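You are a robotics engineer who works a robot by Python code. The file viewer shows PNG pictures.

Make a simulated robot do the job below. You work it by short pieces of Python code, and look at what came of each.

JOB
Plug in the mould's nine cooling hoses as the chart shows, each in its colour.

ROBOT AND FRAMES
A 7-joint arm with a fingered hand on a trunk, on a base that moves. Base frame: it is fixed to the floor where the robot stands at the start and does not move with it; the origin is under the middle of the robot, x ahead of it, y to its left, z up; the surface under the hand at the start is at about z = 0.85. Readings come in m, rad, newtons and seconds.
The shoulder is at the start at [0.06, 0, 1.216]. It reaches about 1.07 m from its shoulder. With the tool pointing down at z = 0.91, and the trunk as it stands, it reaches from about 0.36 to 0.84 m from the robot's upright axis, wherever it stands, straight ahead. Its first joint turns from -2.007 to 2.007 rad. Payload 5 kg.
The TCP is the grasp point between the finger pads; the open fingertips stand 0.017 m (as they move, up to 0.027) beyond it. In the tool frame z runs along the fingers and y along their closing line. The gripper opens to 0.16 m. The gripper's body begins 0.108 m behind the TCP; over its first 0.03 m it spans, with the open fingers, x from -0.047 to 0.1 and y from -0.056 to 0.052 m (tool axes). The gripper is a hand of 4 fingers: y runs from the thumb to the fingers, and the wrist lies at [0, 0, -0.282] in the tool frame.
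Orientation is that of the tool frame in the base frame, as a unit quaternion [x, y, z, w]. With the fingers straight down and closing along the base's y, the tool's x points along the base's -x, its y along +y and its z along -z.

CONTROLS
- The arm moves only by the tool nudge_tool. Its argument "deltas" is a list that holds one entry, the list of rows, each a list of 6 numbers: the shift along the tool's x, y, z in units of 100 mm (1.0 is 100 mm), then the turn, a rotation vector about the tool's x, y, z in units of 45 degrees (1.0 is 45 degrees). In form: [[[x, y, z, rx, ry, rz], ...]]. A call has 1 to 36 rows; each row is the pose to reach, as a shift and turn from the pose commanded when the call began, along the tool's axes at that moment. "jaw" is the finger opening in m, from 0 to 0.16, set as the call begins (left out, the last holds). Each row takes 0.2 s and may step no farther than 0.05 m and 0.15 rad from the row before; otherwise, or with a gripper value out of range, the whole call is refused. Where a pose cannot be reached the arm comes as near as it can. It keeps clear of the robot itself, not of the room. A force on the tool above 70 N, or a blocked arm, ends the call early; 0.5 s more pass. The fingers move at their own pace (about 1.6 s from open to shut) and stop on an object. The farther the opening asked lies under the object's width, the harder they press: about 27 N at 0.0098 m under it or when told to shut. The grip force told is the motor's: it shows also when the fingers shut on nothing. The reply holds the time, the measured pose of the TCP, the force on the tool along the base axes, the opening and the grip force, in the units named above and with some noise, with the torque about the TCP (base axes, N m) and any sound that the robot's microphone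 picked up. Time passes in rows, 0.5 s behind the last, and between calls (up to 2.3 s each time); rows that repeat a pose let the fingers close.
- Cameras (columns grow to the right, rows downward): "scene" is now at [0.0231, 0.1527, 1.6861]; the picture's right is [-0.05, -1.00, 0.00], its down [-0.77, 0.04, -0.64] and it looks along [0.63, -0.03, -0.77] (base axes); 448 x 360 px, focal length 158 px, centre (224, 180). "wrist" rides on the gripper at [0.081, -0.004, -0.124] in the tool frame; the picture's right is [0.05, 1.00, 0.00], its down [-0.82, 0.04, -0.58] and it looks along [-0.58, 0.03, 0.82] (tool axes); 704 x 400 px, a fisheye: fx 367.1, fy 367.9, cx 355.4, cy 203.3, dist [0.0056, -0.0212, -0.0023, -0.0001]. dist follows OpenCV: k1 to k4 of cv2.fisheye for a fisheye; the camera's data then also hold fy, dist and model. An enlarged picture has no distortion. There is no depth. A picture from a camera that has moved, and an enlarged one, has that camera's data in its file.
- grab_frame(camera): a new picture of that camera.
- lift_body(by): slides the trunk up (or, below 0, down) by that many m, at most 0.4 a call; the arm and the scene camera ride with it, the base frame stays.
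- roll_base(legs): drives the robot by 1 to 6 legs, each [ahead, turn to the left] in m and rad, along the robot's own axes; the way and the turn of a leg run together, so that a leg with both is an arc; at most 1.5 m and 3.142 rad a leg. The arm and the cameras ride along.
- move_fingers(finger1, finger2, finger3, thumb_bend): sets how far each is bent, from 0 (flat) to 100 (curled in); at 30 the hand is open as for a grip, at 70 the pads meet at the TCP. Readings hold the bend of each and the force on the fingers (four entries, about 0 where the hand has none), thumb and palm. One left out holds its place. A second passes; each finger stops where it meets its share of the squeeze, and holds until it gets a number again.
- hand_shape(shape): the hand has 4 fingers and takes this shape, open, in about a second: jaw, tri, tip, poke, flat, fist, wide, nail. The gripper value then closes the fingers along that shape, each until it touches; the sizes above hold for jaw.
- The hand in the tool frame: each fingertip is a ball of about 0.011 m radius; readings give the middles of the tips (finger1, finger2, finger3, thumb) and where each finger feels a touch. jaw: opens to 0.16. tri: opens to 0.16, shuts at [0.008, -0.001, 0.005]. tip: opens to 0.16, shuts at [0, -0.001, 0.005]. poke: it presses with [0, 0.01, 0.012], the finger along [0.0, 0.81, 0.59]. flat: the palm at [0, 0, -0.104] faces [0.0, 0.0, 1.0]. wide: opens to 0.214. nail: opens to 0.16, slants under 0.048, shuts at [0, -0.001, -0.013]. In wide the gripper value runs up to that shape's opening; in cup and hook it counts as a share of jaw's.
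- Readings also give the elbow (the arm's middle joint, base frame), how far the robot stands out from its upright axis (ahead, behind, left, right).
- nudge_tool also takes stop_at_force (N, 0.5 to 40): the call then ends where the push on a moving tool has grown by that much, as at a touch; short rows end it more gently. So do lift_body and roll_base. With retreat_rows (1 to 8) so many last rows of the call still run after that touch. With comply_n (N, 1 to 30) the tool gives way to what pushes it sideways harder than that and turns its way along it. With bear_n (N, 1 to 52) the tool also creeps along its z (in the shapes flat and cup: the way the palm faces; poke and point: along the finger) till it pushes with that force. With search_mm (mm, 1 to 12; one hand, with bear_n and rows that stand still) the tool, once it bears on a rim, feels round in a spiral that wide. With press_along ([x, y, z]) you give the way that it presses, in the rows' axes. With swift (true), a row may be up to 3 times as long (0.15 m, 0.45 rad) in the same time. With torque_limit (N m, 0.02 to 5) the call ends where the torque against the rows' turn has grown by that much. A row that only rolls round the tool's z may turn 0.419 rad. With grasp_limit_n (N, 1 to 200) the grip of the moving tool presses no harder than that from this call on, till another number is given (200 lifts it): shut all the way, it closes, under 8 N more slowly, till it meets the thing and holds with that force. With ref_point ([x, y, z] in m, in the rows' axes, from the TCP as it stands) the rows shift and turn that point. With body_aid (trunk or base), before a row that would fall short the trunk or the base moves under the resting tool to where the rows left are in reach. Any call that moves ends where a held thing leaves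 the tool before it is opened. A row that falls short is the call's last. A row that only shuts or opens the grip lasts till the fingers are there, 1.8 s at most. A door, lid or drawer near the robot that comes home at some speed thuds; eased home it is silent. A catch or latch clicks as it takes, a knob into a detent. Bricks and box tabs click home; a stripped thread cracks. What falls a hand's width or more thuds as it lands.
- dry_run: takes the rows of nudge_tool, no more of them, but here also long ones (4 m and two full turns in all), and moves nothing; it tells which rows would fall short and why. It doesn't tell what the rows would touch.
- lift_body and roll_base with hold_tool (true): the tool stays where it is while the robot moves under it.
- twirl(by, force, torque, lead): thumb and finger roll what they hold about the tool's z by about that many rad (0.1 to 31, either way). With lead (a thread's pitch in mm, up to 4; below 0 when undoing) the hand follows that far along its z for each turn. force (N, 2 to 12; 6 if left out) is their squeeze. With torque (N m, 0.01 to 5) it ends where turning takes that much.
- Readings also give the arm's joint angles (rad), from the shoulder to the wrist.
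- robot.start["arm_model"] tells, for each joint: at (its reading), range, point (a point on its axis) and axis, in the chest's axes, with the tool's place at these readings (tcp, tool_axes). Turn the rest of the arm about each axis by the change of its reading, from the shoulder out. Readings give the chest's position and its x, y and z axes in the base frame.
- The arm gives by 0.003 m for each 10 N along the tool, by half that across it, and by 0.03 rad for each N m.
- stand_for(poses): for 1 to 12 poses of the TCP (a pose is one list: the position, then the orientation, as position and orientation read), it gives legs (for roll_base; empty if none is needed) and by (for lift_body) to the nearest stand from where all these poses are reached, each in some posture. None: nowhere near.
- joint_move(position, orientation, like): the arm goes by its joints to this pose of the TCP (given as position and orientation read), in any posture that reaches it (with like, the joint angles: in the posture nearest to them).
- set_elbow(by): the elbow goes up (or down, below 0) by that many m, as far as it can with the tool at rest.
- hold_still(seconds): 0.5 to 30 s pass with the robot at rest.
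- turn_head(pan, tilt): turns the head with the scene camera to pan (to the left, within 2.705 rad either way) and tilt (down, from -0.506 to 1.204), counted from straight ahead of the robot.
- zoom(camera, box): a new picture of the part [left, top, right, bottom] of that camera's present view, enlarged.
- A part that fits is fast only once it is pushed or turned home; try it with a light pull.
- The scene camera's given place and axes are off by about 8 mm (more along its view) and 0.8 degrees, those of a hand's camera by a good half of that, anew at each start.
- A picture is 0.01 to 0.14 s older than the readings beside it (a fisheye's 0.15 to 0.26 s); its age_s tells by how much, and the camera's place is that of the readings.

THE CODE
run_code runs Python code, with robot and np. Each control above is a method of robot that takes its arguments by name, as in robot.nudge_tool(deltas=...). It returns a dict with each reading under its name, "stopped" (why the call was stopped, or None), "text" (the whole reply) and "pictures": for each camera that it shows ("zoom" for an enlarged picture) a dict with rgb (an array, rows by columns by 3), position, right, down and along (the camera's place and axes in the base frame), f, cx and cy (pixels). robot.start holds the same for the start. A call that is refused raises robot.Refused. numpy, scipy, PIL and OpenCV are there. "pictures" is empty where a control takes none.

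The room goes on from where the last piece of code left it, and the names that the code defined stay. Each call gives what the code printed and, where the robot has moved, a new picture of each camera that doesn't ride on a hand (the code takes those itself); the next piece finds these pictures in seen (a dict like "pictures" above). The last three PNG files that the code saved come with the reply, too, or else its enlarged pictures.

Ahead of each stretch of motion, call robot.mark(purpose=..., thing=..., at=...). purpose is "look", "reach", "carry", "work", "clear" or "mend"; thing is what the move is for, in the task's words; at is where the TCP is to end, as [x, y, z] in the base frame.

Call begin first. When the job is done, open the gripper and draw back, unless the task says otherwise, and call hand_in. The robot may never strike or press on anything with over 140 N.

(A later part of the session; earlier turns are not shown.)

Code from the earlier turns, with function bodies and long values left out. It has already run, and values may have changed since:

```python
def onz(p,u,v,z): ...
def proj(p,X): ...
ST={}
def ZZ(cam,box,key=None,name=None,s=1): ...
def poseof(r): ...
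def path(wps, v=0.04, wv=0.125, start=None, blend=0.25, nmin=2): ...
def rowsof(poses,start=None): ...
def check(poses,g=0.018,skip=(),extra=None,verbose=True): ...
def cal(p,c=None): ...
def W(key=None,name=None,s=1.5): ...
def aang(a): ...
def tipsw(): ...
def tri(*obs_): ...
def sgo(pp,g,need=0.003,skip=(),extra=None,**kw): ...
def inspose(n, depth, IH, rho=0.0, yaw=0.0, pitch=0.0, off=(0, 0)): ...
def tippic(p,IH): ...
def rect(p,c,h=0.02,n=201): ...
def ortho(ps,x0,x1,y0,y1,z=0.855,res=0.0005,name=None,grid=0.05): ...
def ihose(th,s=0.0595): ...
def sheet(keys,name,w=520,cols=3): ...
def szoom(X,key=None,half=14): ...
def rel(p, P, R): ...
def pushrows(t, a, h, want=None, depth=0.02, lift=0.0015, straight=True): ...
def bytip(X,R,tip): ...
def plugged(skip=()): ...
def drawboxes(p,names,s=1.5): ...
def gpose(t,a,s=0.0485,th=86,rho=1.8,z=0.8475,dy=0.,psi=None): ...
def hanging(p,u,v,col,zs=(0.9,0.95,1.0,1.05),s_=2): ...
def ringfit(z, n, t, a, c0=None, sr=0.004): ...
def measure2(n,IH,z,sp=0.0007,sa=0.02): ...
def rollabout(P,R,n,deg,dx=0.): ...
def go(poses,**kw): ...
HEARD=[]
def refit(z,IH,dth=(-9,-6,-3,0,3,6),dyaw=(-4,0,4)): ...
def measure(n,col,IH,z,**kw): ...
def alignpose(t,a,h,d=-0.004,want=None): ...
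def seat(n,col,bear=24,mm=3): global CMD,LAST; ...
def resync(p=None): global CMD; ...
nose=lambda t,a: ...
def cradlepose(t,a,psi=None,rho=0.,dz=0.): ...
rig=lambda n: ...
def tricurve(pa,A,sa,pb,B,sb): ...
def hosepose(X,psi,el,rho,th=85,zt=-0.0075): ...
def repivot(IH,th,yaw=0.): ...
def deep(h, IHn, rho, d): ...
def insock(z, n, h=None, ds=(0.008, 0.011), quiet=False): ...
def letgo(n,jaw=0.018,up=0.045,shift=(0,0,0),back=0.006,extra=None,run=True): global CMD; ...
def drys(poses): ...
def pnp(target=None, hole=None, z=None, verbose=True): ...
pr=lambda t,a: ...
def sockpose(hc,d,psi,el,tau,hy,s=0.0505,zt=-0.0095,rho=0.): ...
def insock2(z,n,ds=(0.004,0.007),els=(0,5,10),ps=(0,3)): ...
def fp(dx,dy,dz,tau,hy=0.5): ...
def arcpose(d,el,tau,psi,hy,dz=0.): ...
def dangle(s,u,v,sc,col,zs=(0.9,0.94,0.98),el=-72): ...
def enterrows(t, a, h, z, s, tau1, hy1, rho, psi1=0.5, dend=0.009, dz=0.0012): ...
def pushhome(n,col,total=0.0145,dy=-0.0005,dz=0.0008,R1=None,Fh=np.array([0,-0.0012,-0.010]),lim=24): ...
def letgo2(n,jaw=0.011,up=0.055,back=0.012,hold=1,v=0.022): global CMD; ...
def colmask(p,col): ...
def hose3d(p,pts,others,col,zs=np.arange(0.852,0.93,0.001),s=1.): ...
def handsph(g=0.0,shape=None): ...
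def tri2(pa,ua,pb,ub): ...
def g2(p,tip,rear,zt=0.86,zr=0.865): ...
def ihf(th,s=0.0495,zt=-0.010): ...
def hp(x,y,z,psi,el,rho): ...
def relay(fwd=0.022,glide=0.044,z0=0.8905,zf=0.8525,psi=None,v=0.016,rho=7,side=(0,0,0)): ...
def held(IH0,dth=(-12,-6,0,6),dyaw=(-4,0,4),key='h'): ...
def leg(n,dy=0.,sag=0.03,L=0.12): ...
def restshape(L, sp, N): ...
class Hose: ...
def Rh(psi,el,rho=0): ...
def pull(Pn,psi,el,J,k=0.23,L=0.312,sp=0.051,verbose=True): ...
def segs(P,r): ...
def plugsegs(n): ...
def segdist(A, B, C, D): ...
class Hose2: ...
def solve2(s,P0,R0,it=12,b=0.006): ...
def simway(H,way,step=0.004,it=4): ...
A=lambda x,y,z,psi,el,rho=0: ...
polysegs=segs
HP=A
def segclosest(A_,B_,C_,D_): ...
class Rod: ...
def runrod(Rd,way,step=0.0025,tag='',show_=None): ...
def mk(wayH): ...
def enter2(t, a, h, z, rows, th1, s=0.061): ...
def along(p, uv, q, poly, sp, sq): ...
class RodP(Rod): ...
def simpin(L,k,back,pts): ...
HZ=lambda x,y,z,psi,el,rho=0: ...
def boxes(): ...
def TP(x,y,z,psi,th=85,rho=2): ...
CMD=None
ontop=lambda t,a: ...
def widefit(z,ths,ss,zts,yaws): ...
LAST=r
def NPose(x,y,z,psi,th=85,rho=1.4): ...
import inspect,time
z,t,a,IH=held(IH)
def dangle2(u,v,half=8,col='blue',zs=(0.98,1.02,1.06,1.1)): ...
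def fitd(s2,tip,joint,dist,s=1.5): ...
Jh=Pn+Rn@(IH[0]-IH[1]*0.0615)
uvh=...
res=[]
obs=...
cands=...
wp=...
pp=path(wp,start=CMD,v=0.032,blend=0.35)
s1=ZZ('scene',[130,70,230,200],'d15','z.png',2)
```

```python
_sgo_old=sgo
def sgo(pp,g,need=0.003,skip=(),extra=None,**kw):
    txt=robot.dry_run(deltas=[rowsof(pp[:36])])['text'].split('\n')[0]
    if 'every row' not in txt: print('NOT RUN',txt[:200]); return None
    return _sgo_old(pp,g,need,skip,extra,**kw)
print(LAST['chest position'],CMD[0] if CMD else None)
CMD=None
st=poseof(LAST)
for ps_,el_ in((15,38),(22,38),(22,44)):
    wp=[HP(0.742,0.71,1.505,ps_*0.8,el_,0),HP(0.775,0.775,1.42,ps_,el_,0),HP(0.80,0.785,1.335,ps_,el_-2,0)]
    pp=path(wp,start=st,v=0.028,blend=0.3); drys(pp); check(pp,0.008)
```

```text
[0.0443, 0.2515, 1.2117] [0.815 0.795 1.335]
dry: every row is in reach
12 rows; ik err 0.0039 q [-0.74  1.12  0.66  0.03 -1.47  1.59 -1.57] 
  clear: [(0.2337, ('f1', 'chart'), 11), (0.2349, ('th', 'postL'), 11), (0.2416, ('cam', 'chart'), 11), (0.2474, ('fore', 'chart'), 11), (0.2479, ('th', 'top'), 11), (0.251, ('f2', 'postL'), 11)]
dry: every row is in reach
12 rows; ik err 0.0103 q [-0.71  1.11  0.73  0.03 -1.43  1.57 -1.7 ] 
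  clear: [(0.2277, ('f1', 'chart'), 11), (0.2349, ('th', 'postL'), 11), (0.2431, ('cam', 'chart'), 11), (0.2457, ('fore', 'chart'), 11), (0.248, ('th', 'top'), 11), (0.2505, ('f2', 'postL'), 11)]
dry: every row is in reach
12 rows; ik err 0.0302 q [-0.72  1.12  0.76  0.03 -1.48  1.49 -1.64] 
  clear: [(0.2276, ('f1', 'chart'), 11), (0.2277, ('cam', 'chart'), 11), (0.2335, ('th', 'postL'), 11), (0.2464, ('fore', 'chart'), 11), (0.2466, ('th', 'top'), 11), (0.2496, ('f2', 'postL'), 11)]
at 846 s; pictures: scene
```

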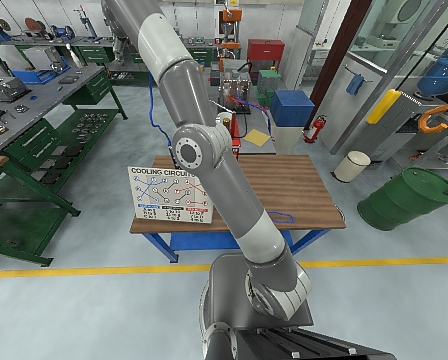

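```python
wp=[HP(0.742,0.71,1.505,18,40,0),HP(0.775,0.775,1.42,22,40,0),HP(0.80,0.785,1.335,22,38,0)]
pp=path(wp,start=st,v=0.026,blend=0.3)
r=sgo(pp,0.008,0.01)
sc=dict(robot.grab_frame(camera='scene')['pictures']['scene'],cam='scene')
s1=ZZ('scene',[100,70,220,200],'d15','z.png',2)
```

```text
13 rows; ik err 0.0170 q [-0.71  1.11  0.74  0.03 -1.45  1.54 -1.68] 
  clear: [(0.2276, ('f1', 'chart'), 12), (0.2345, ('th', 'postL'), 12), (0.238, ('cam', 'chart'), 12), (0.2461, ('fore', 'chart'), 12), (0.2475, ('th', 'top'), 12), (0.2502, ('f2', 'postL'), 12)]
t 852.4 pos [0.8005, 0.7838, 1.333] F [0.4, 1.2, -1.2] T [-0.01, -0.02, 0.02] gap 0.0 gf 27.0 q [-0.428, 0.862, 0.829, 0.73, -1.412, 1.253, -1.257] stopped None
  > touch: [-, -, -, [-0.0104, -0.0061, -0.0097]]
  > joints allow a turn about the tool's z of: [4.189, -1.745]
  err mm [ 0.5 -1.2 -2. ] deg 0.61
at 853 s; pictures: scene, z.png
```

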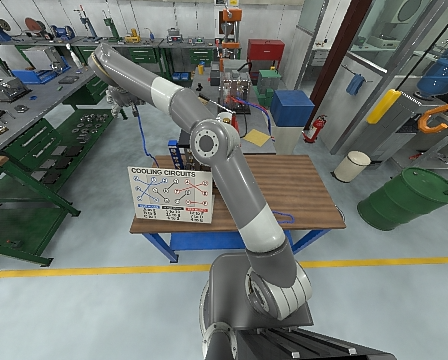

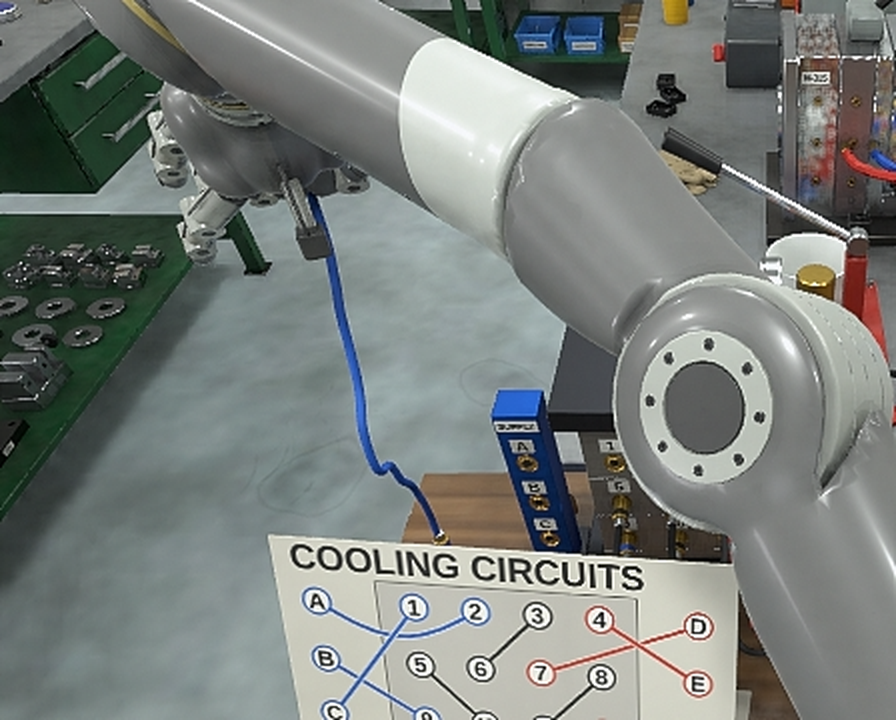

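```python
print(onz(cal(s1),440/2,533/2,0.937), onz(cal(s1),380/2,470/2,1.10))
z,t,a,IH=held(IH,dth=(-6,0,6))
G=inspose('C',-0.03,ihf(85,0.0615,-0.008),0,0,0); print(G[0])
wp=[HP(0.797,0.785,1.29,20,36,0),HP(0.765,0.775,1.215,14,28,0),HP(0.735,0.755,1.11,8,12,0),NPose(0.715,0.72,1.01,4,88,0),NPose(0.705,0.685,0.945,1,86,0)]
pp=path(wp,start=CMD,v=0.024,blend=0.25); drys(pp); check(pp,0.008,extra=plugged())
```

```text
[0.7835 0.791  0.937 ] [0.713  0.7845 1.1   ]
held tip [0.8356 0.7913 1.3835] psi 11.0 el 48.4 inl 98
  in hand: s 0.0620 off [-0.0006  0.0015  0.0065] theta 93.8 yaw -7.4 tip [-0.062  -0.008  -0.0106]
[0.705  0.6712 0.9059]
dry: every row is in reach
19 rows; ik err 0.0001 q [-0.29  1.19  0.79  0.98 -1.24  1.41 -1.  ] 
  clear: [(0.0028, ('cam', 'chart'), 16), (0.0424, ('palm', 'postL'), 15), (0.0448, ('palm', 'top'), 17), (0.0454, ('palm', 'chart'), 17), (0.0468, ('th', 'p5'), 18), (0.0513, ('f1', 'gusL'), 18)]
at 858 s; pictures: scene, o.png
```

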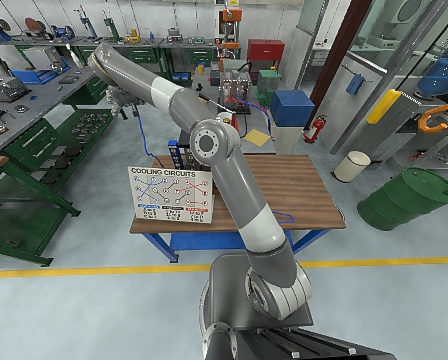

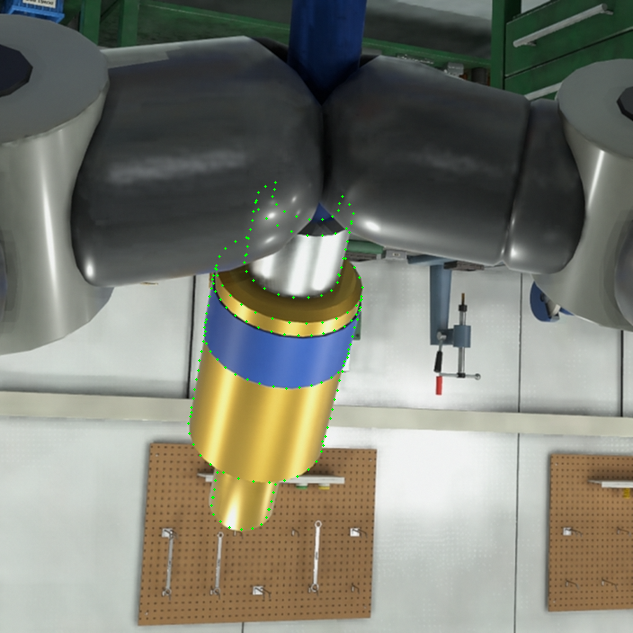

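```python
wp=[HP(0.797,0.785,1.29,20,36,0),HP(0.768,0.778,1.215,14,28,0),HP(0.745,0.765,1.11,8,12,0),NPose(0.73,0.742,1.01,5,91,0),NPose(0.718,0.705,0.95,4,88,0)]
pp=path(wp,start=CMD,v=0.024,blend=0.25)
robot.mark(purpose='carry',thing='blue hose to C',at=[0.718,0.705,0.95])
r=sgo(pp,0.008,0.008,exact=True,stop_at_force=None) if False else sgo(pp,0.008,0.008,exact=True)
p=W('w24','w.png'); z,t,a,IH=held(IH,dth=(-12,-6,0))
ortho([p],0.58,0.90,0.55,0.90,z=0.856,res=0.0005,name='b.png')
```

```text
NOT RUN would fall short: row 14, 15, 16 (row 14: the arm is stretched; short by 0.012 m and 0.035 rad; another posture of the arm reaches the last pose; with body_aid the robot looks for a place from which t
held tip [0.836  0.7911 1.3833] psi 10.8 el 48.3 inl 97
  in hand: s 0.0621 off [-0.0006  0.0015  0.0067] theta 93.7 yaw -7.6 tip [-0.0621 -0.0083 -0.0103]
at 859 s; pictures: scene, w.png, o.png, b.png
```

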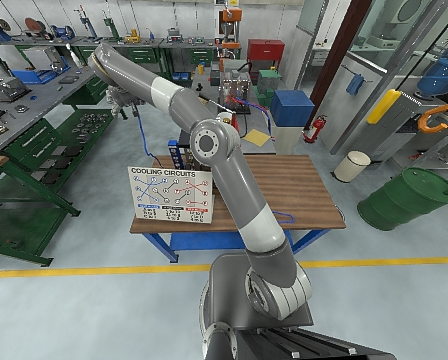

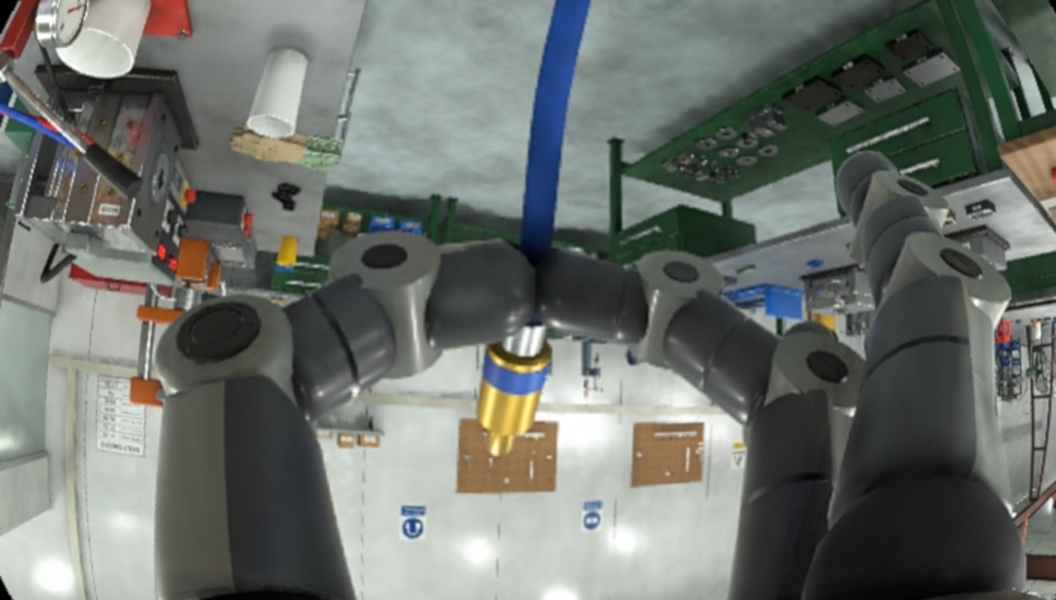

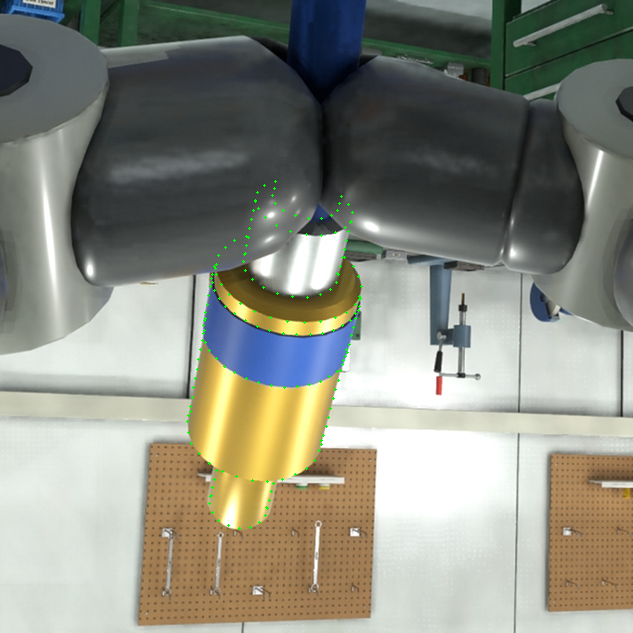

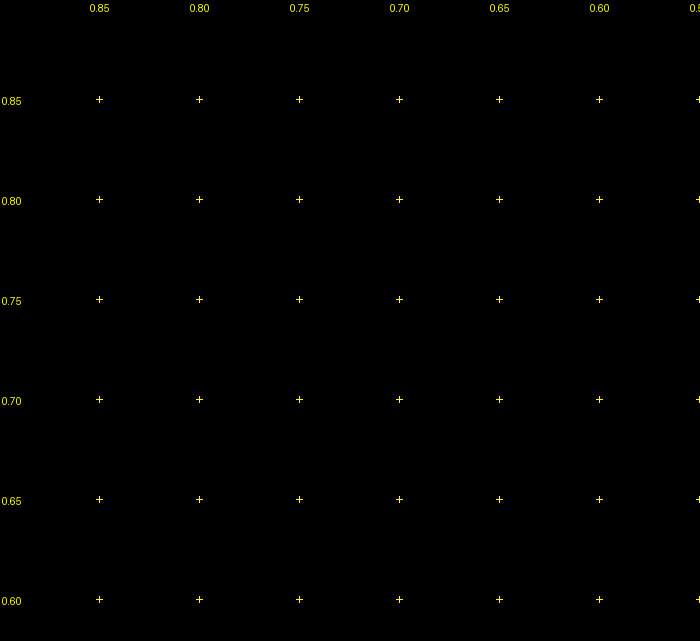

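```python
for rho in (3,6):
    wp=[HP(0.797,0.785,1.29,20,36,0),HP(0.768,0.778,1.215,14,28,rho/2),HP(0.742,0.76,1.11,8,12,rho),NPose(0.724,0.728,1.01,5,89.5,rho),NPose(0.716,0.70,0.95,4,87,rho/2)]
    pp=path(wp,start=CMD,v=0.024,blend=0.25)
    r=sgo(pp,0.008,0.006,exact=True)
    if r: break
p=W('w24','w.png'); z,t,a,IH=held(IH,dth=(-12,-6,0))
ortho([p],0.58,0.90,0.55,0.90,z=0.856,res=0.0005,name='b.png')
```

```text
19 rows; ik err 0.0001 q [-0.32  1.24  0.8   0.85 -1.23  1.47 -1.13] 
  clear: [(0.0114, ('cam', 'chart'), 16), (0.031, ('palm', 'postL'), 15), (0.0373, ('palm', 'top'), 18), (0.0463, ('th', 'postL'), 11), (0.0504, ('th', 'top'), 14), (0.0518, ('th', 'p5'), 18)]
t 866.2 pos [0.7178, 0.6979, 0.9488] F [0.2, -0.4, 0.1] T [-0.02, 0.02, -0.03] gap 0.0 gf 27.1 q [-0.323, 1.229, 0.791, 0.853, -1.223, 1.471, -1.136] stopped None
  > touch: [-, -, -, [-0.0095, -0.0059, -0.011]]
  > joints allow a turn about the tool's z of: [4.189, -1.745]
  err mm [ 1.2 -4.  -1.2] deg 0.50
held tip [0.7782 0.6946 0.9615] psi -3.9 el 5.2 inl 86
  in hand: s 0.0623 off [-0.0005  0.0016  0.0065] theta 92.7 yaw -7.8 tip [-0.0621 -0.0084 -0.0094]
at 866 s; pictures: scene, w.png, o.png, b.png
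```

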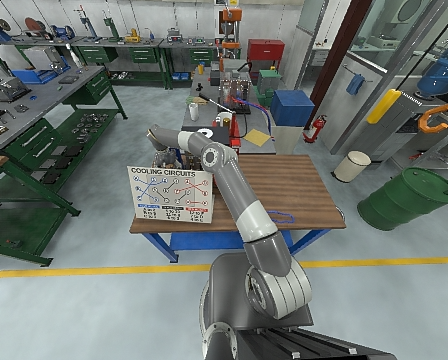

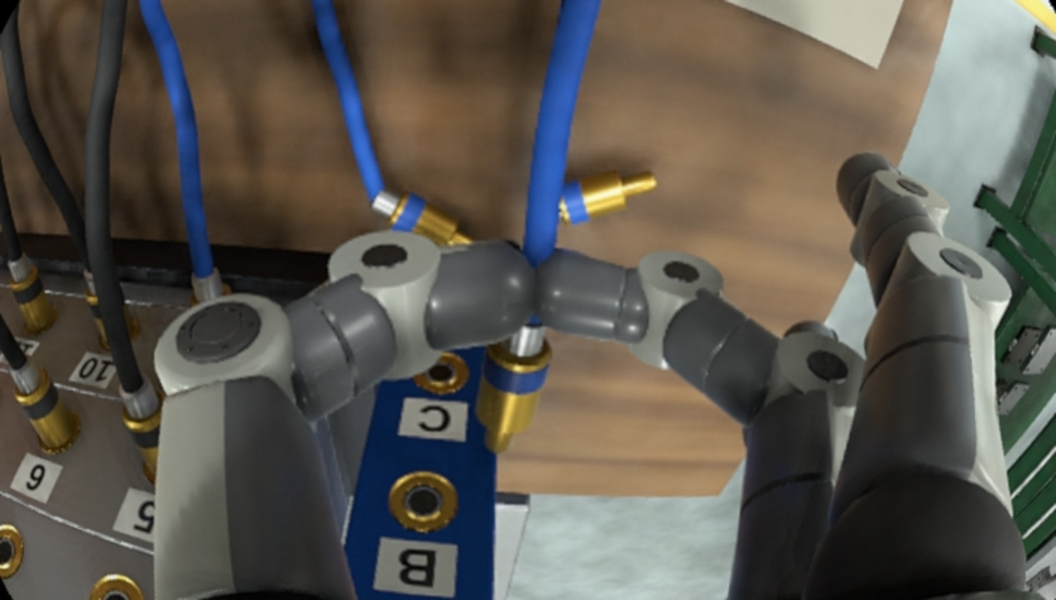

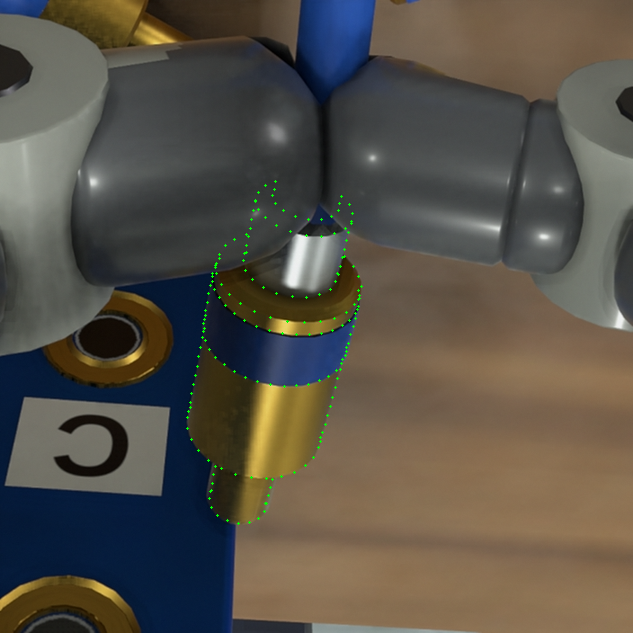

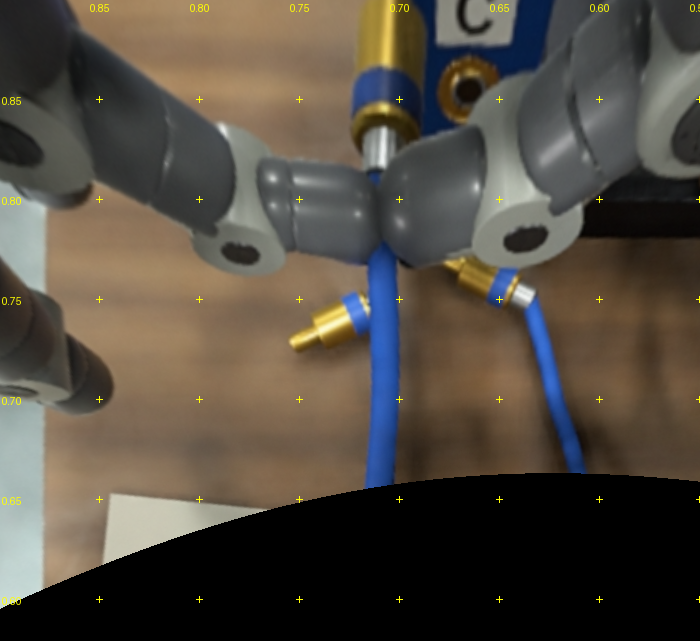

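```python
P,R=inspose('C',-0.018,IH,6,0,0); print(P,np.degrees(np.arccos(-R[2,2])))
pp=path([(np.array([0.712,0.688,0.915]),R),(P,R)],start=CMD,v=0.014,blend=0.15)
robot.mark(purpose='carry',thing='blue plug to C',at=[float(x) for x in P])
r=sgo(pp,0.008,0.003,exact=True)
p=W('w25','w.png'); z=ZZ('wrist',[280,150,430,330]); ZLAST=z; t,a,h,IH=measure('C','blue',IH,z)
ortho([p],0.58,0.90,0.55,0.90,z=0.856,res=0.0005,name='b.png')
```

```text
[0.7147 0.6717 0.9074] 6.236299097965187
6 rows; ik err 0.0002 q [-0.21  1.29  0.85  0.91 -1.17  1.41 -1.25] 
  clear: [(0.0169, ('th', 'p5'), 5), (0.0227, ('palm', 'top'), 3), (0.023, ('cam', 'chart'), 0), (0.0251, ('palm', 'postL'), 5), (0.0267, ('palm', 'mould'), 5), (0.0288, ('wr', 'top'), 5)]
t 867.9 pos [0.7156, 0.6678, 0.9056] F [-0.2, 0.0, -0.9] T [-0.02, -0.02, 0.01] gap 0.0 gf 11.7 q [-0.213, 1.283, 0.836, 0.916, -1.154, 1.395, -1.241] stopped None
  > joints allow a turn about the tool's z of: [4.887, -1.745]
  err mm [ 0.9 -3.9 -1.8] deg 0.31
held tip [0.7775 0.6701 0.9081] psi 1.9 el -4.3 inl 87
  in hand: s 0.0629 off [0.0001 0.0013 0.0065] theta 87.9 yaw -6.0 tip [-0.0624 -0.0068 -0.0042]
  hole off [0.4 0.2] ring [ 0.4 -0.4] r 5.3 sc 0.64  tip-hole mm [-18.4  -1.2  -6. ]
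at 868 s; pictures: scene, w.png, o.png, b.png
```

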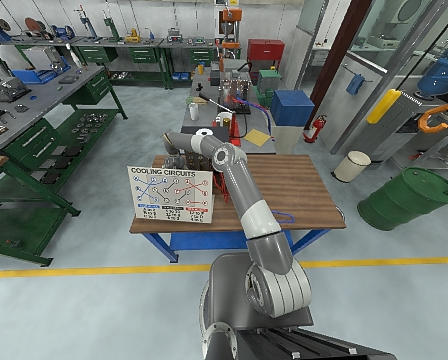

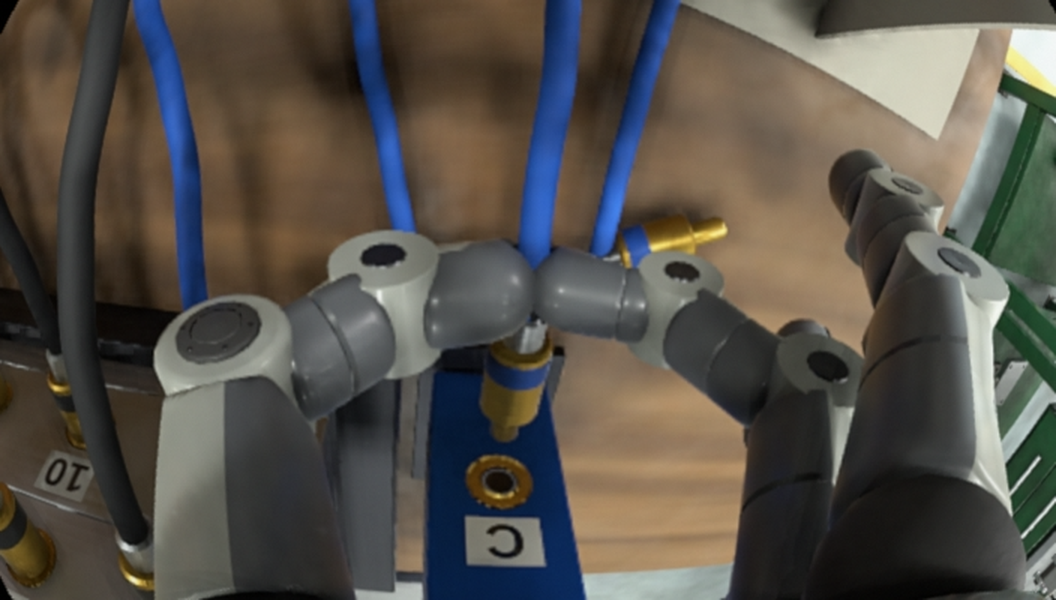

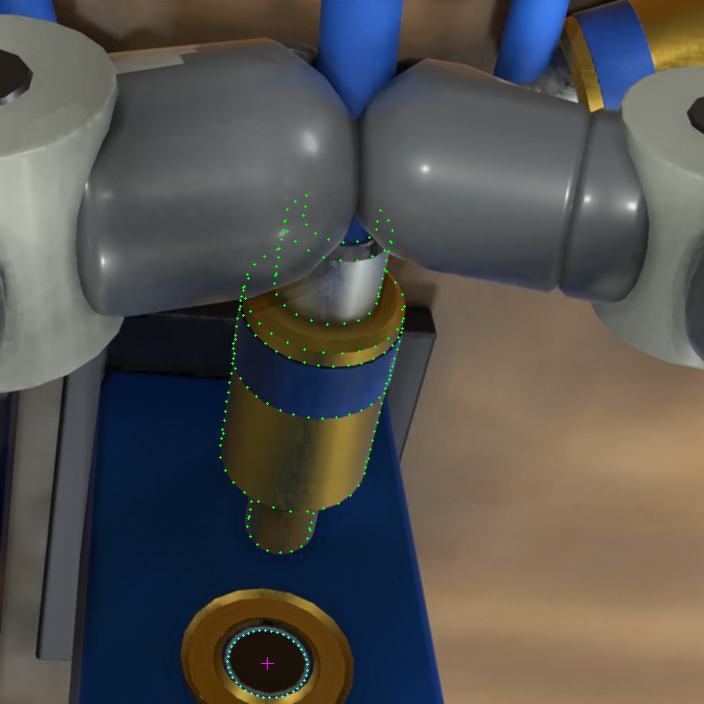

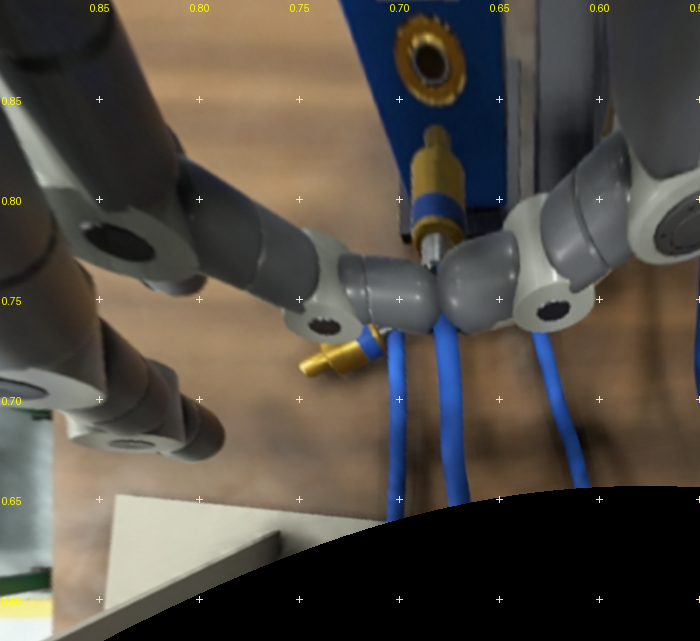

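```python
robot.mark(purpose='work',thing='blue plug into C',at=[0.745,0.671,0.907])
pp=enter2(t,a,h,z,[(-0.013,0.1,1),(-0.007,0.2,1),(-0.002,0.3,1),(0.001,0.45,1),(0.004,0.62,0.6),(0.007,0.83,0.3),(0.0095,1,0.15)],84,s=0.062)
pp=pp[:3]
r=sgo(pp,0.0,0.001,exact=True)
z=ZZ('wrist',[280,150,430,330]); ZLAST=z; t,a,h,IH=measure('C','blue',IH,z,dth=(-3,0,3))
```

```text
3 rows; ik err 0.0001 q [-0.21  1.26  0.82  0.96 -1.18  1.29 -1.12] 
  clear: [(0.0186, ('th', 'p5'), 2), (0.0206, ('palm', 'postL'), 2), (0.0211, ('palm', 'top'), 2), (0.0261, ('palm', 'mould'), 2), (0.0331, ('f3', 'postL'), 2), (0.0341, ('th', 'p9'), 2)]
t 869.0 pos [0.7321, 0.6704, 0.9053] F [-0.1, -0.9, 0.0] T [0.0, 0.03, 0.0] gap 0.0 gf 12.6 q [-0.204, 1.272, 0.848, 0.962, -1.223, 1.307, -1.119] stopped None
  > joints allow a turn about the tool's z of: [4.887, -1.92]
  err mm [ 0.6 -4.8 -2.1] deg 0.60
held tip [0.7932 0.6721 0.9127] psi 1.0 el 0.2 inl 96
  in hand: s 0.0631 off [0.0002 0.0012 0.0064] theta 87.1 yaw -5.2 tip [-0.0626 -0.006  -0.0034]
  hole off [1.2 0.2] ring [ 1.  -0.6] r 5.2 sc 0.40  tip-hole mm [-2.6  0.  -1.3]
at 869 s; pictures: scene, o.png
```

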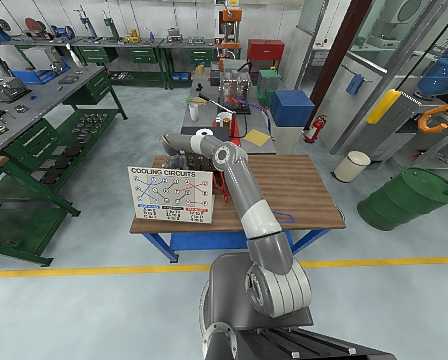

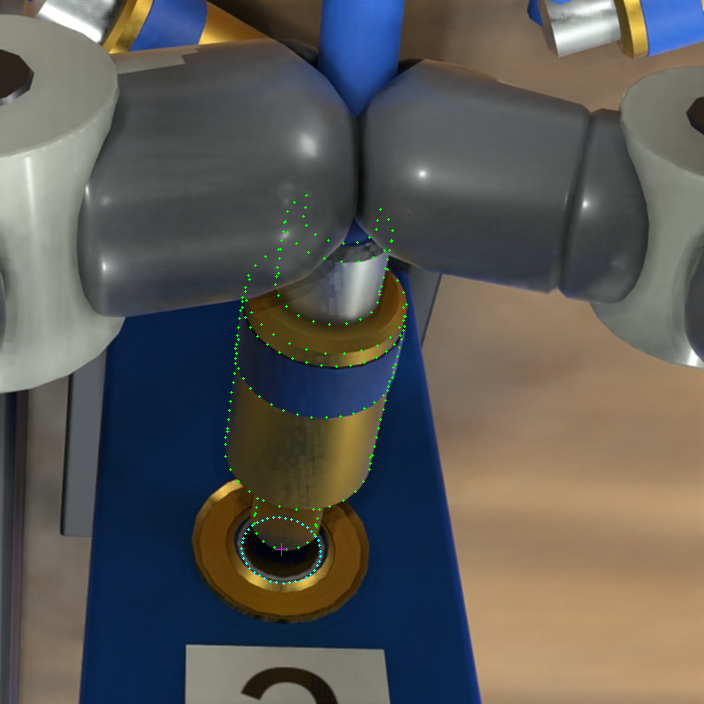

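```python
h2=h+[0,-0.0003,-0.0003]
pp=enter2(t,a,h2,z,[(-0.001,0.1,1),(0.0015,0.3,1),(0.004,0.6,0.6),(0.007,0.83,0.3),(0.0095,1,0.15)],84,s=0.063)
r=sgo(pp,0.0,0.001,exact=True,stop_at_force=13); tipsw()
z=ZZ('wrist',[280,150,430,330]); ZLAST=z; t,a,h=insock2(z,'C')
```

```text
5 rows; ik err 0.0001 q [-0.22  1.27  0.84  0.96 -1.24  1.26 -1.06] 
  clear: [(0.0144, ('palm', 'postL'), 4), (0.0168, ('palm', 'top'), 4), (0.0182, ('th', 'p5'), 4), (0.0218, ('palm', 'mould'), 4), (0.0263, ('f3', 'postL'), 4), (0.0331, ('wr', 'top'), 4)]
t 870.7 pos [0.7421, 0.6736, 0.9064] F [-4.7, -0.5, -1.3] T [0.01, -0.01, -0.01] gap 0.0 gf 27.5 q [-0.208, 1.262, 0.834, 0.979, -1.237, 1.251, -1.054] stopped None
  > touch: [-, -, -, [-0.009, -0.0064, -0.0092]]
  > joints allow a turn about the tool's z of: [4.189, -1.92]
  err mm [-1.8 -2.6 -1.8] deg 0.27
[[0.0304, 0.0932, 0.0046], [0.0, 0.0087, -0.0107], [-0.0302, 0.0937, 0.0054], [0.0, -0.0119, -0.013]] [0.1, 0.1, 0.0, 0.1, 0.6, 0.0] z [0.9061, 0.9177, 0.9122, 0.9183]
  hole off [ 0.  -0.4]
  depth 6.2 psi -1.8 el 1.1 inl 83
  depth 3.5 psi -1.2 el -1.2 inl 35
  depth 5.1 psi -1.3 el 1.5 inl 34
  in hand: s 0.0625 off [0.0003 0.0016 0.0059] theta 85.3 yaw -6.9 tip [-0.0615 -0.0074 -0.002 ]
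at 871 s; pictures: scene, o.png
```

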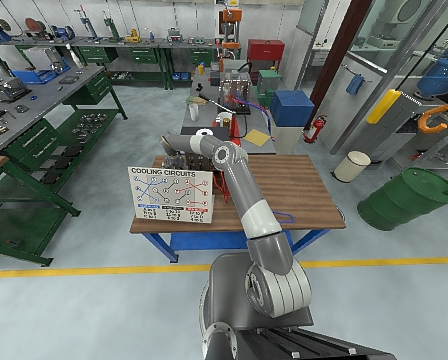

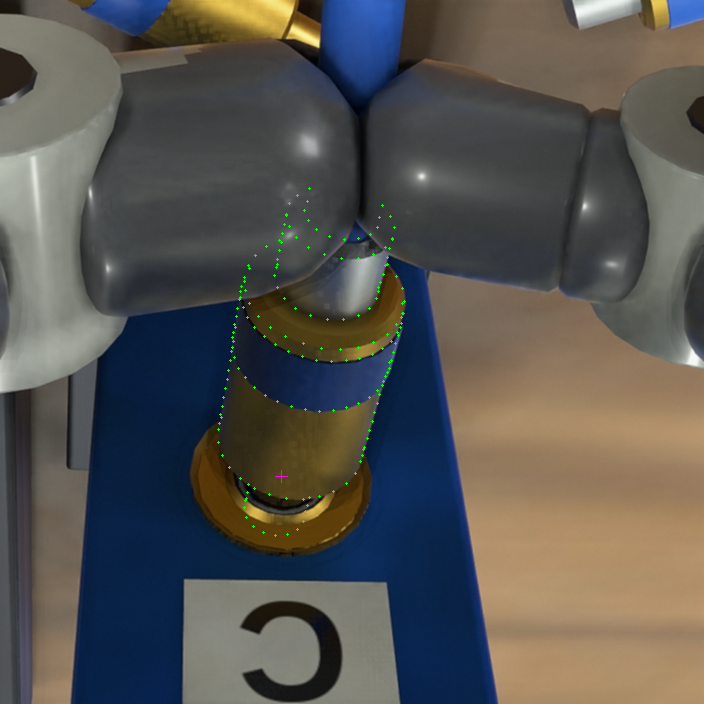

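```python
ok=pushhome('C','blue',total=0.016,dy=-0.0015,dz=0.0008); print(ok,HEARD[-2:])
z=ZZ('wrist',[280,150,430,330]); ZLAST=z; t,a,h=insock2(z,'C',ds=(0.010,0.013))
```

```text
t 871.9 pos [0.7508, 0.674, 0.9073] F [-23.1, -4.4, -0.6] T [0.05, -0.2, -0.06] gap 0.0 gf 26.4 q [-0.227, 1.288, 0.826, 0.908, -1.229, 1.286, -1.108] stopped None
  > touch: [-, -, -, [-0.0085, -0.0074, -0.0091]]
  > joints allow a turn about the tool's z of: [4.887, -1.745]
  > heard: snap
  err mm [-9.1 -0.7 -1.7] deg 0.50
[[0.0304, 0.0932, 0.0046], [-0.0002, 0.008, -0.0106], [-0.0302, 0.0937, 0.0054], [0.0, -0.0119, -0.013]] [0.1, 0.0, 0.1, 0.1, 6.4, 0.0] z [0.9073, 0.9185, 0.9129, 0.9192]
True [(804.1, 'heard: snap'), (871.9, 'heard: snap')]
  hole off [ 0.6 -0.4]
  depth 12.8 psi -2.4 el 0.5 inl 71
  depth 11.7 psi -0.0 el 3.4 inl 20
  depth 12.2 psi 3.2 el 3.7 inl 14
  in hand: s 0.0612 off [0.0003 0.0016 0.0056] theta 85.0 yaw -7.6 tip [-0.0602 -0.008  -0.0021]
at 872 s; pictures: scene, o.png
```

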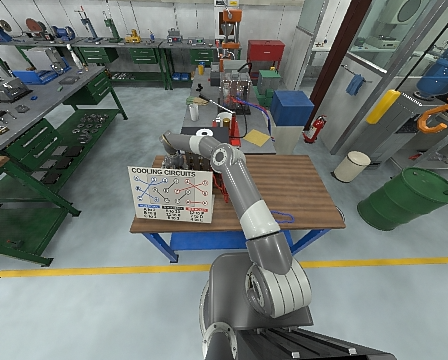

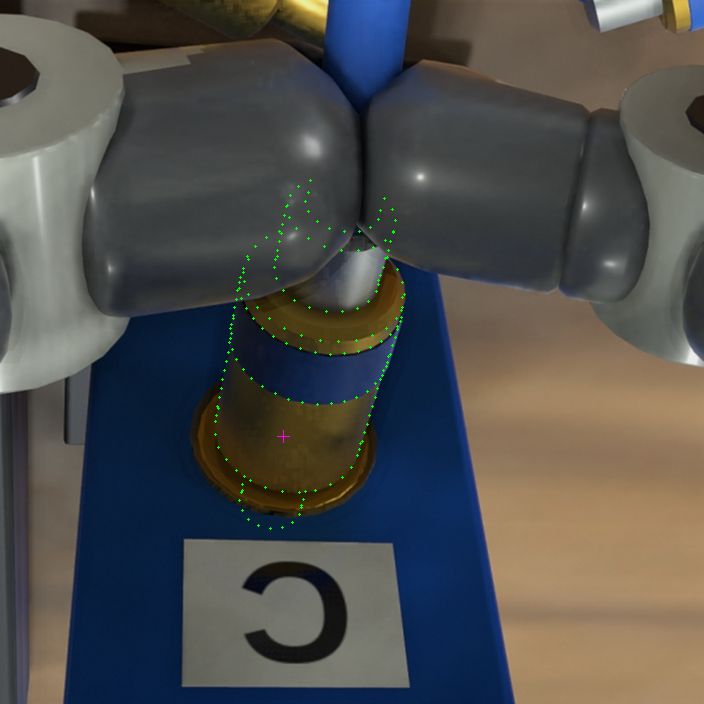

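```python
r=letgo2('C',jaw=0.013,up=0.035,back=0.03); print(HEARD[-2:])
p=W('w26','w.png'); ortho([p],0.58,0.90,0.48,0.90,z=0.856,res=0.0005,name='b.png')
```

```text
t 875.8 pos [0.7188, 0.6685, 0.9438] F [0.1, -0.4, 0.9] T [-0.01, 0.04, 0.02] gap 0.0136 gf 0.1 q [-0.164, 1.152, 0.841, 1.129, -1.21, 1.232, -0.99] stopped None
  > joints allow a turn about the tool's z of: [5.061, -1.92]
  err mm [ 0.9 -2.   0.3] deg 0.31
[[0.03, 0.1262, -0.0143], [-0.0003, 0.0176, -0.0112], [-0.03, 0.1247, -0.0151], [-0.0005, -0.0194, -0.0138]] [0.0, 0.1, 0.1, 0.1, 0.0, 0.1] z [0.965, 0.9564, 0.9726, 0.9559]
[(804.1, 'heard: snap'), (871.9, 'heard: snap')]
at 876 s; pictures: scene, w.png, b.png
```

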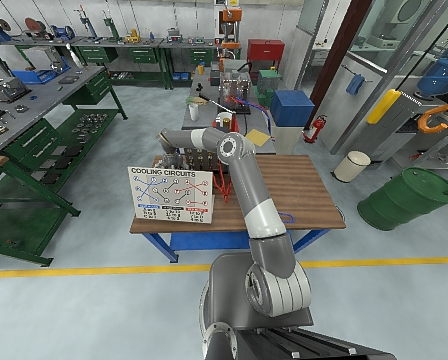

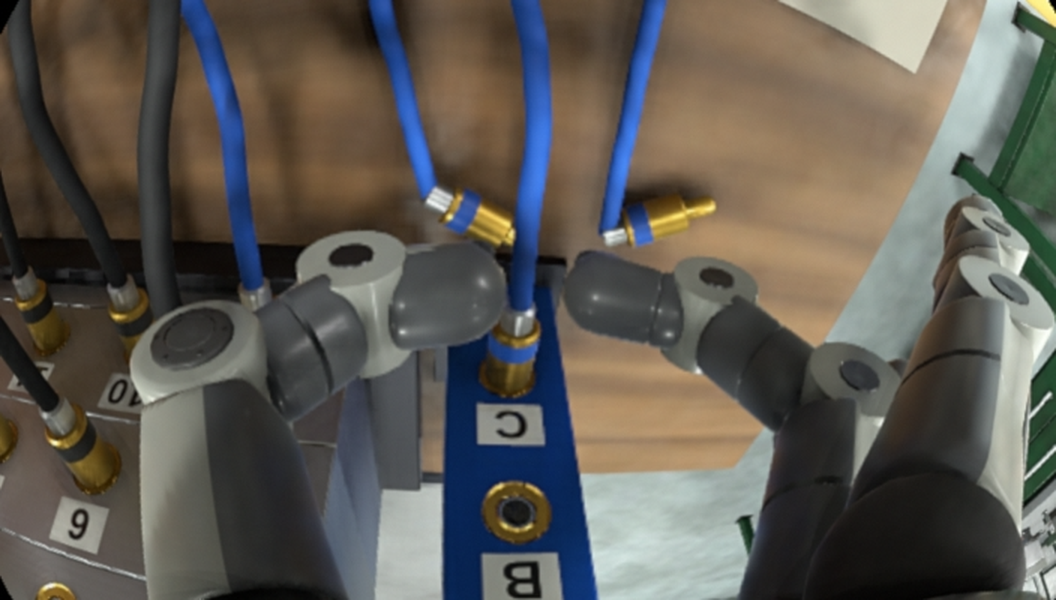

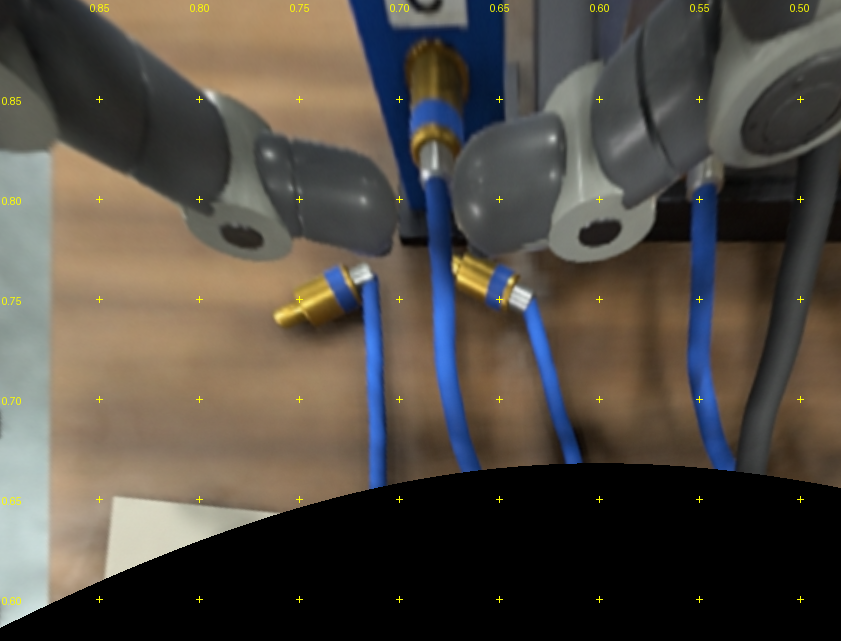

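```python
p=ST['w26']
print('9'); H9=hose3d(p,[(253,280),(243,220),(234,160),(224,100),(208,45),(196,10)],[ST['w25'],ST['w24']],'blue',zs=np.arange(0.865,0.93,0.001),s=1.5)
print('5'); H5=hose3d(p,[(160,280),(155,220),(155,160),(158,100),(161,45),(164,10)],[ST['w25'],ST['w24']],'black',zs=np.arange(0.90,0.99,0.001),s=1.5)
print('B1 free',[np.round(onz(cal(p),u/1.5,v/1.5,0.8545),4) for u,v in[(428,190),(416,140),(400,85),(386,35),(380,5)]])
print('C',[np.round(onz(cal(p),u/1.5,v/1.5,zz),4) for u,v,zz in[(521,300,.913),(527,240,.911),(534,170,.907),(538,100,.902),(533,40,.896),(526,5,.892)]])
print(np.round(handsph(0.017)['th'],4)); print(np.round(handsph(0.017)['f1'][::2],4))
```

```text
9
(253, 280) [0.7511 0.5775 0.915 ] score -0.2 [0.865, 0.915]
(243, 220) [0.7282 0.5769 0.912 ] score 3.4 [0.93, 0.912]
(234, 160) [0.7098 0.5739 0.905 ] score 3.6 [0.917, 0.902]
(224, 100) [0.6905 0.5711 0.901 ] score 3.7 [0.913, 0.899]
(208, 45) [0.672  0.5673 0.901 ] score 3.8 [0.904, 0.894]
(196, 10) [0.6604 0.5638 0.901 ] score 3.2 [0.888, 0.901]
5
(160, 280) [0.7666 0.5261 0.9   ] score 4.0 [0.9, 0.9]
(155, 220) [0.7013 0.5706 0.952 ] score 2.5 [0.948, 0.952]
(155, 160) [0.6855 0.5737 0.95  ] score 2.2 [0.951, 0.95]
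(158, 100) [0.6742 0.5712 0.94  ] score 1.3 [0.934, 0.94]
(161, 45) [0.6615 0.571  0.935 ] score 1.7 [0.923, 0.935]
(164, 10) [0.6518 0.5752 0.939 ] score 3.3 [0.939, 0.939]
B1 free [array([0.748 , 0.6353, 0.8545]), array([0.7251, 0.6294, 0.8545]), array([0.702 , 0.6222, 0.8545]), array([0.6822, 0.6161, 0.8545]), array([0.6707, 0.6133, 0.8545])]
C [array([0.7549, 0.6722, 0.913 ]), array([0.7308, 0.6711, 0.911 ]), array([0.7072, 0.6702, 0.907 ]), array([0.6861, 0.6686, 0.902 ]), array([0.6694, 0.6651, 0.896 ]), array([0.6597, 0.662 , 0.892 ])]
[[ 0.     -0.0205 -0.014   0.012 ]
 [ 0.     -0.0265 -0.015   0.0125]
 [ 0.     -0.0325 -0.016   0.013 ]
 [ 0.     -0.0385 -0.017   0.0135]
 [ 0.     -0.0445 -0.018   0.014 ]
 [ 0.     -0.0501 -0.0272  0.0145]
 [ 0.     -0.0557 -0.0365  0.015 ]
 [ 0.     -0.0613 -0.0458  0.0155]
 [ 0.     -0.067  -0.055   0.016 ]
 [ 0.     -0.0602 -0.0682  0.016 ]
 [ 0.     -0.0535 -0.0815  0.016 ]
 [ 0.     -0.0467 -0.0948  0.016 ]
 [ 0.     -0.04   -0.108   0.016 ]]
[[ 0.03    0.124  -0.014   0.0095]
 [ 0.03    0.1032 -0.0345  0.0112]
 [ 0.03    0.0824 -0.055   0.013 ]
 [ 0.03    0.0612 -0.0815  0.0135]
 [ 0.03    0.04   -0.108   0.014 ]]
at 876 s; pictures: none, as the robot has not moved
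```

```python
wp=[NPose(0.70,0.662,0.925,8,87,10),NPose(0.69,0.648,0.912,8,88,15),NPose(0.688,0.634,0.899,8,88,15),NPose(0.687,0.612,0.893,9,88,13),NPose(0.687,0.613,0.880,11,87,7),NPose(0.688,0.617,0.866,13,86,2.5)]
pp=path(wp,start=CMD,v=0.014,blend=0.12)
robot.mark(purpose='reach',thing='free end of blue hose from 9',at=[0.688,0.617,0.866])
r=sgo(pp,0.017,0.003,exact=True,jaw=0.017); tipsw()
p=W('w27','w.png'); ortho([p],0.60,0.84,0.48,0.80,z=0.855,res=0.0004,name='b.png',grid=0.02)
```

```text
10 rows; ik err 0.0002 q [-0.08  1.19  0.82  1.3  -1.24  1.11 -1.03] 
  clear: [(0.0113, ('palm', 'p5'), 9), (0.0167, ('th', 'p5'), 0), (0.0169, ('th', 'table'), 9), (0.0191, ('f2', 'table'), 9), (0.0206, ('f1', 'plate'), 9), (0.0223, ('f1', 'gusL'), 9)]
t 878.3 pos [0.6891, 0.6178, 0.8685] F [-1.4, 4.8, 6.6] T [-0.52, -0.17, 0.02] gap 0.0172 gf 0.1 q [-0.089, 1.19, 0.812, 1.293, -1.246, 1.127, -1.035] stopped None
  > joints allow a turn about the tool's z of: [5.411, -1.92]
  err mm [ 0.7 -1.4  2.5] deg 0.68
[[0.03, 0.1262, -0.0143], [0.0008, 0.0194, -0.0128], [-0.03, 0.1247, -0.0151], [0.0002, -0.0211, -0.014]] [0.1, 0.0, 0.1, 0.0, 0.0, 0.0] z [0.8846, 0.8818, 0.8897, 0.8818]
at 878 s; pictures: scene, w.png, b.png
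```

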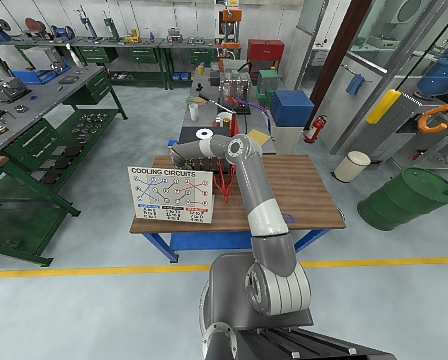

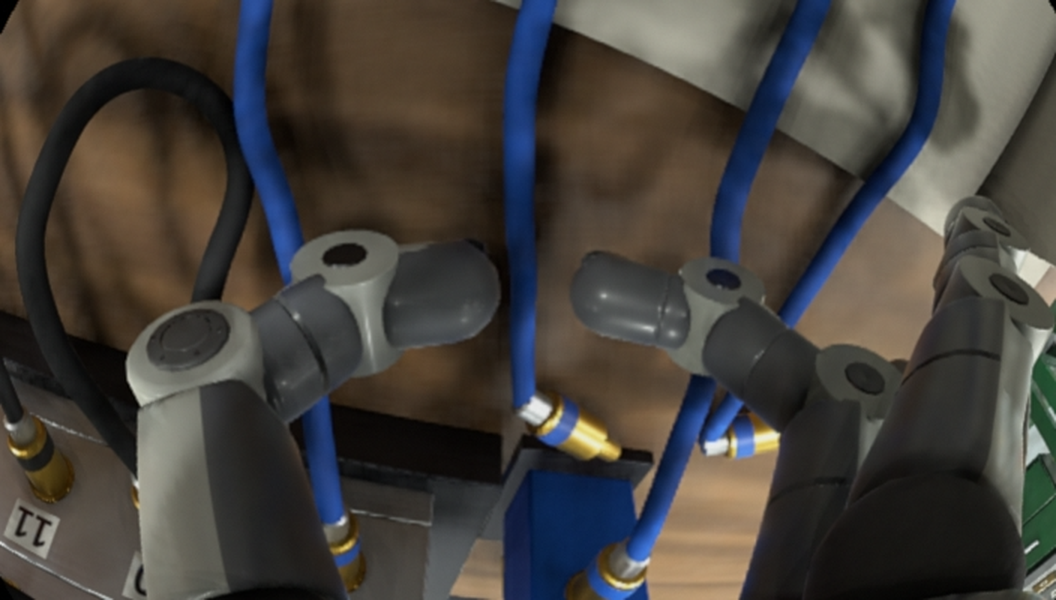

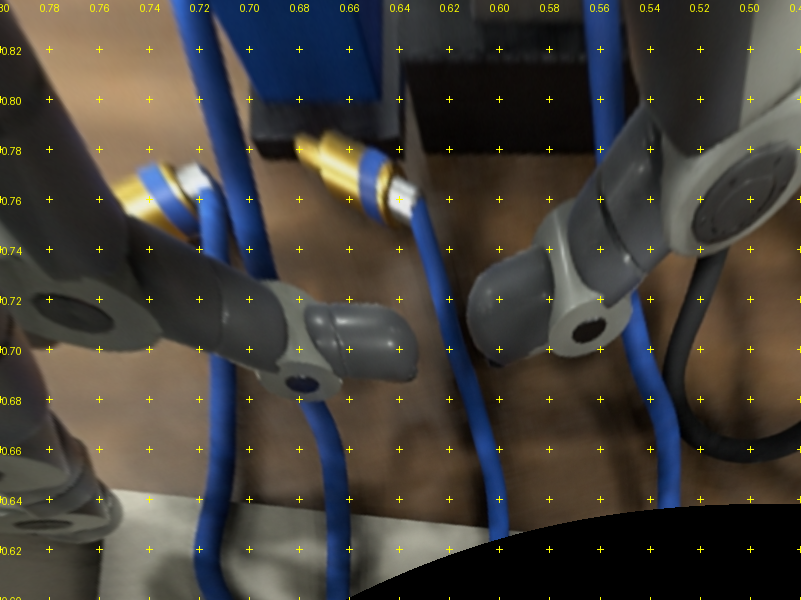

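```python
wp=[NPose(0.685,0.6135,0.857,12,86,1.2),NPose(0.684,0.6125,0.8445,12,86,1.2)]
pp=path(wp,start=CMD,v=0.008,blend=0.1)
r=sgo(pp,0.017,-0.008,exact=True,stop_at_force=9); tipsw()
p=W('w28','w.png'); print(HEARD[-1])
```

```text
5 rows; ik err 0.0001 q [-0.1   1.22  0.79  1.3  -1.26  1.09 -0.99] 
  clear: [(-0.0041, ('th', 'table'), 4), (-0.0037, ('f1', 'plate'), 4), (-0.0028, ('f2', 'table'), 4), (-0.0007, ('f1', 'table'), 4), (0.0035, ('f3', 'table'), 4), (0.009, ('fore', 'chart'), 4)]
t 879.9 pos [0.6875, 0.6137, 0.8501] F [2.8, 4.1, 14.2] T [-0.16, -0.13, -0.17] gap 0.0163 gf 0.0 q [-0.103, 1.206, 0.784, 1.299, -1.258, 1.1, -0.988] stopped None
  > joints allow a turn about the tool's z of: [5.236, -1.92]
  err mm [ 3.  -0.7  5.6] deg 0.54
[[0.03, 0.1262, -0.0143], [0.0008, 0.0194, -0.0128], [-0.03, 0.1247, -0.0151], [0.0002, -0.0211, -0.014]] [0.1, 0.0, 0.0, 0.0, 0.0, 0.0] z [0.8639, 0.8631, 0.8692, 0.8637]
(871.9, 'heard: snap')
at 880 s; pictures: scene, w.png
```

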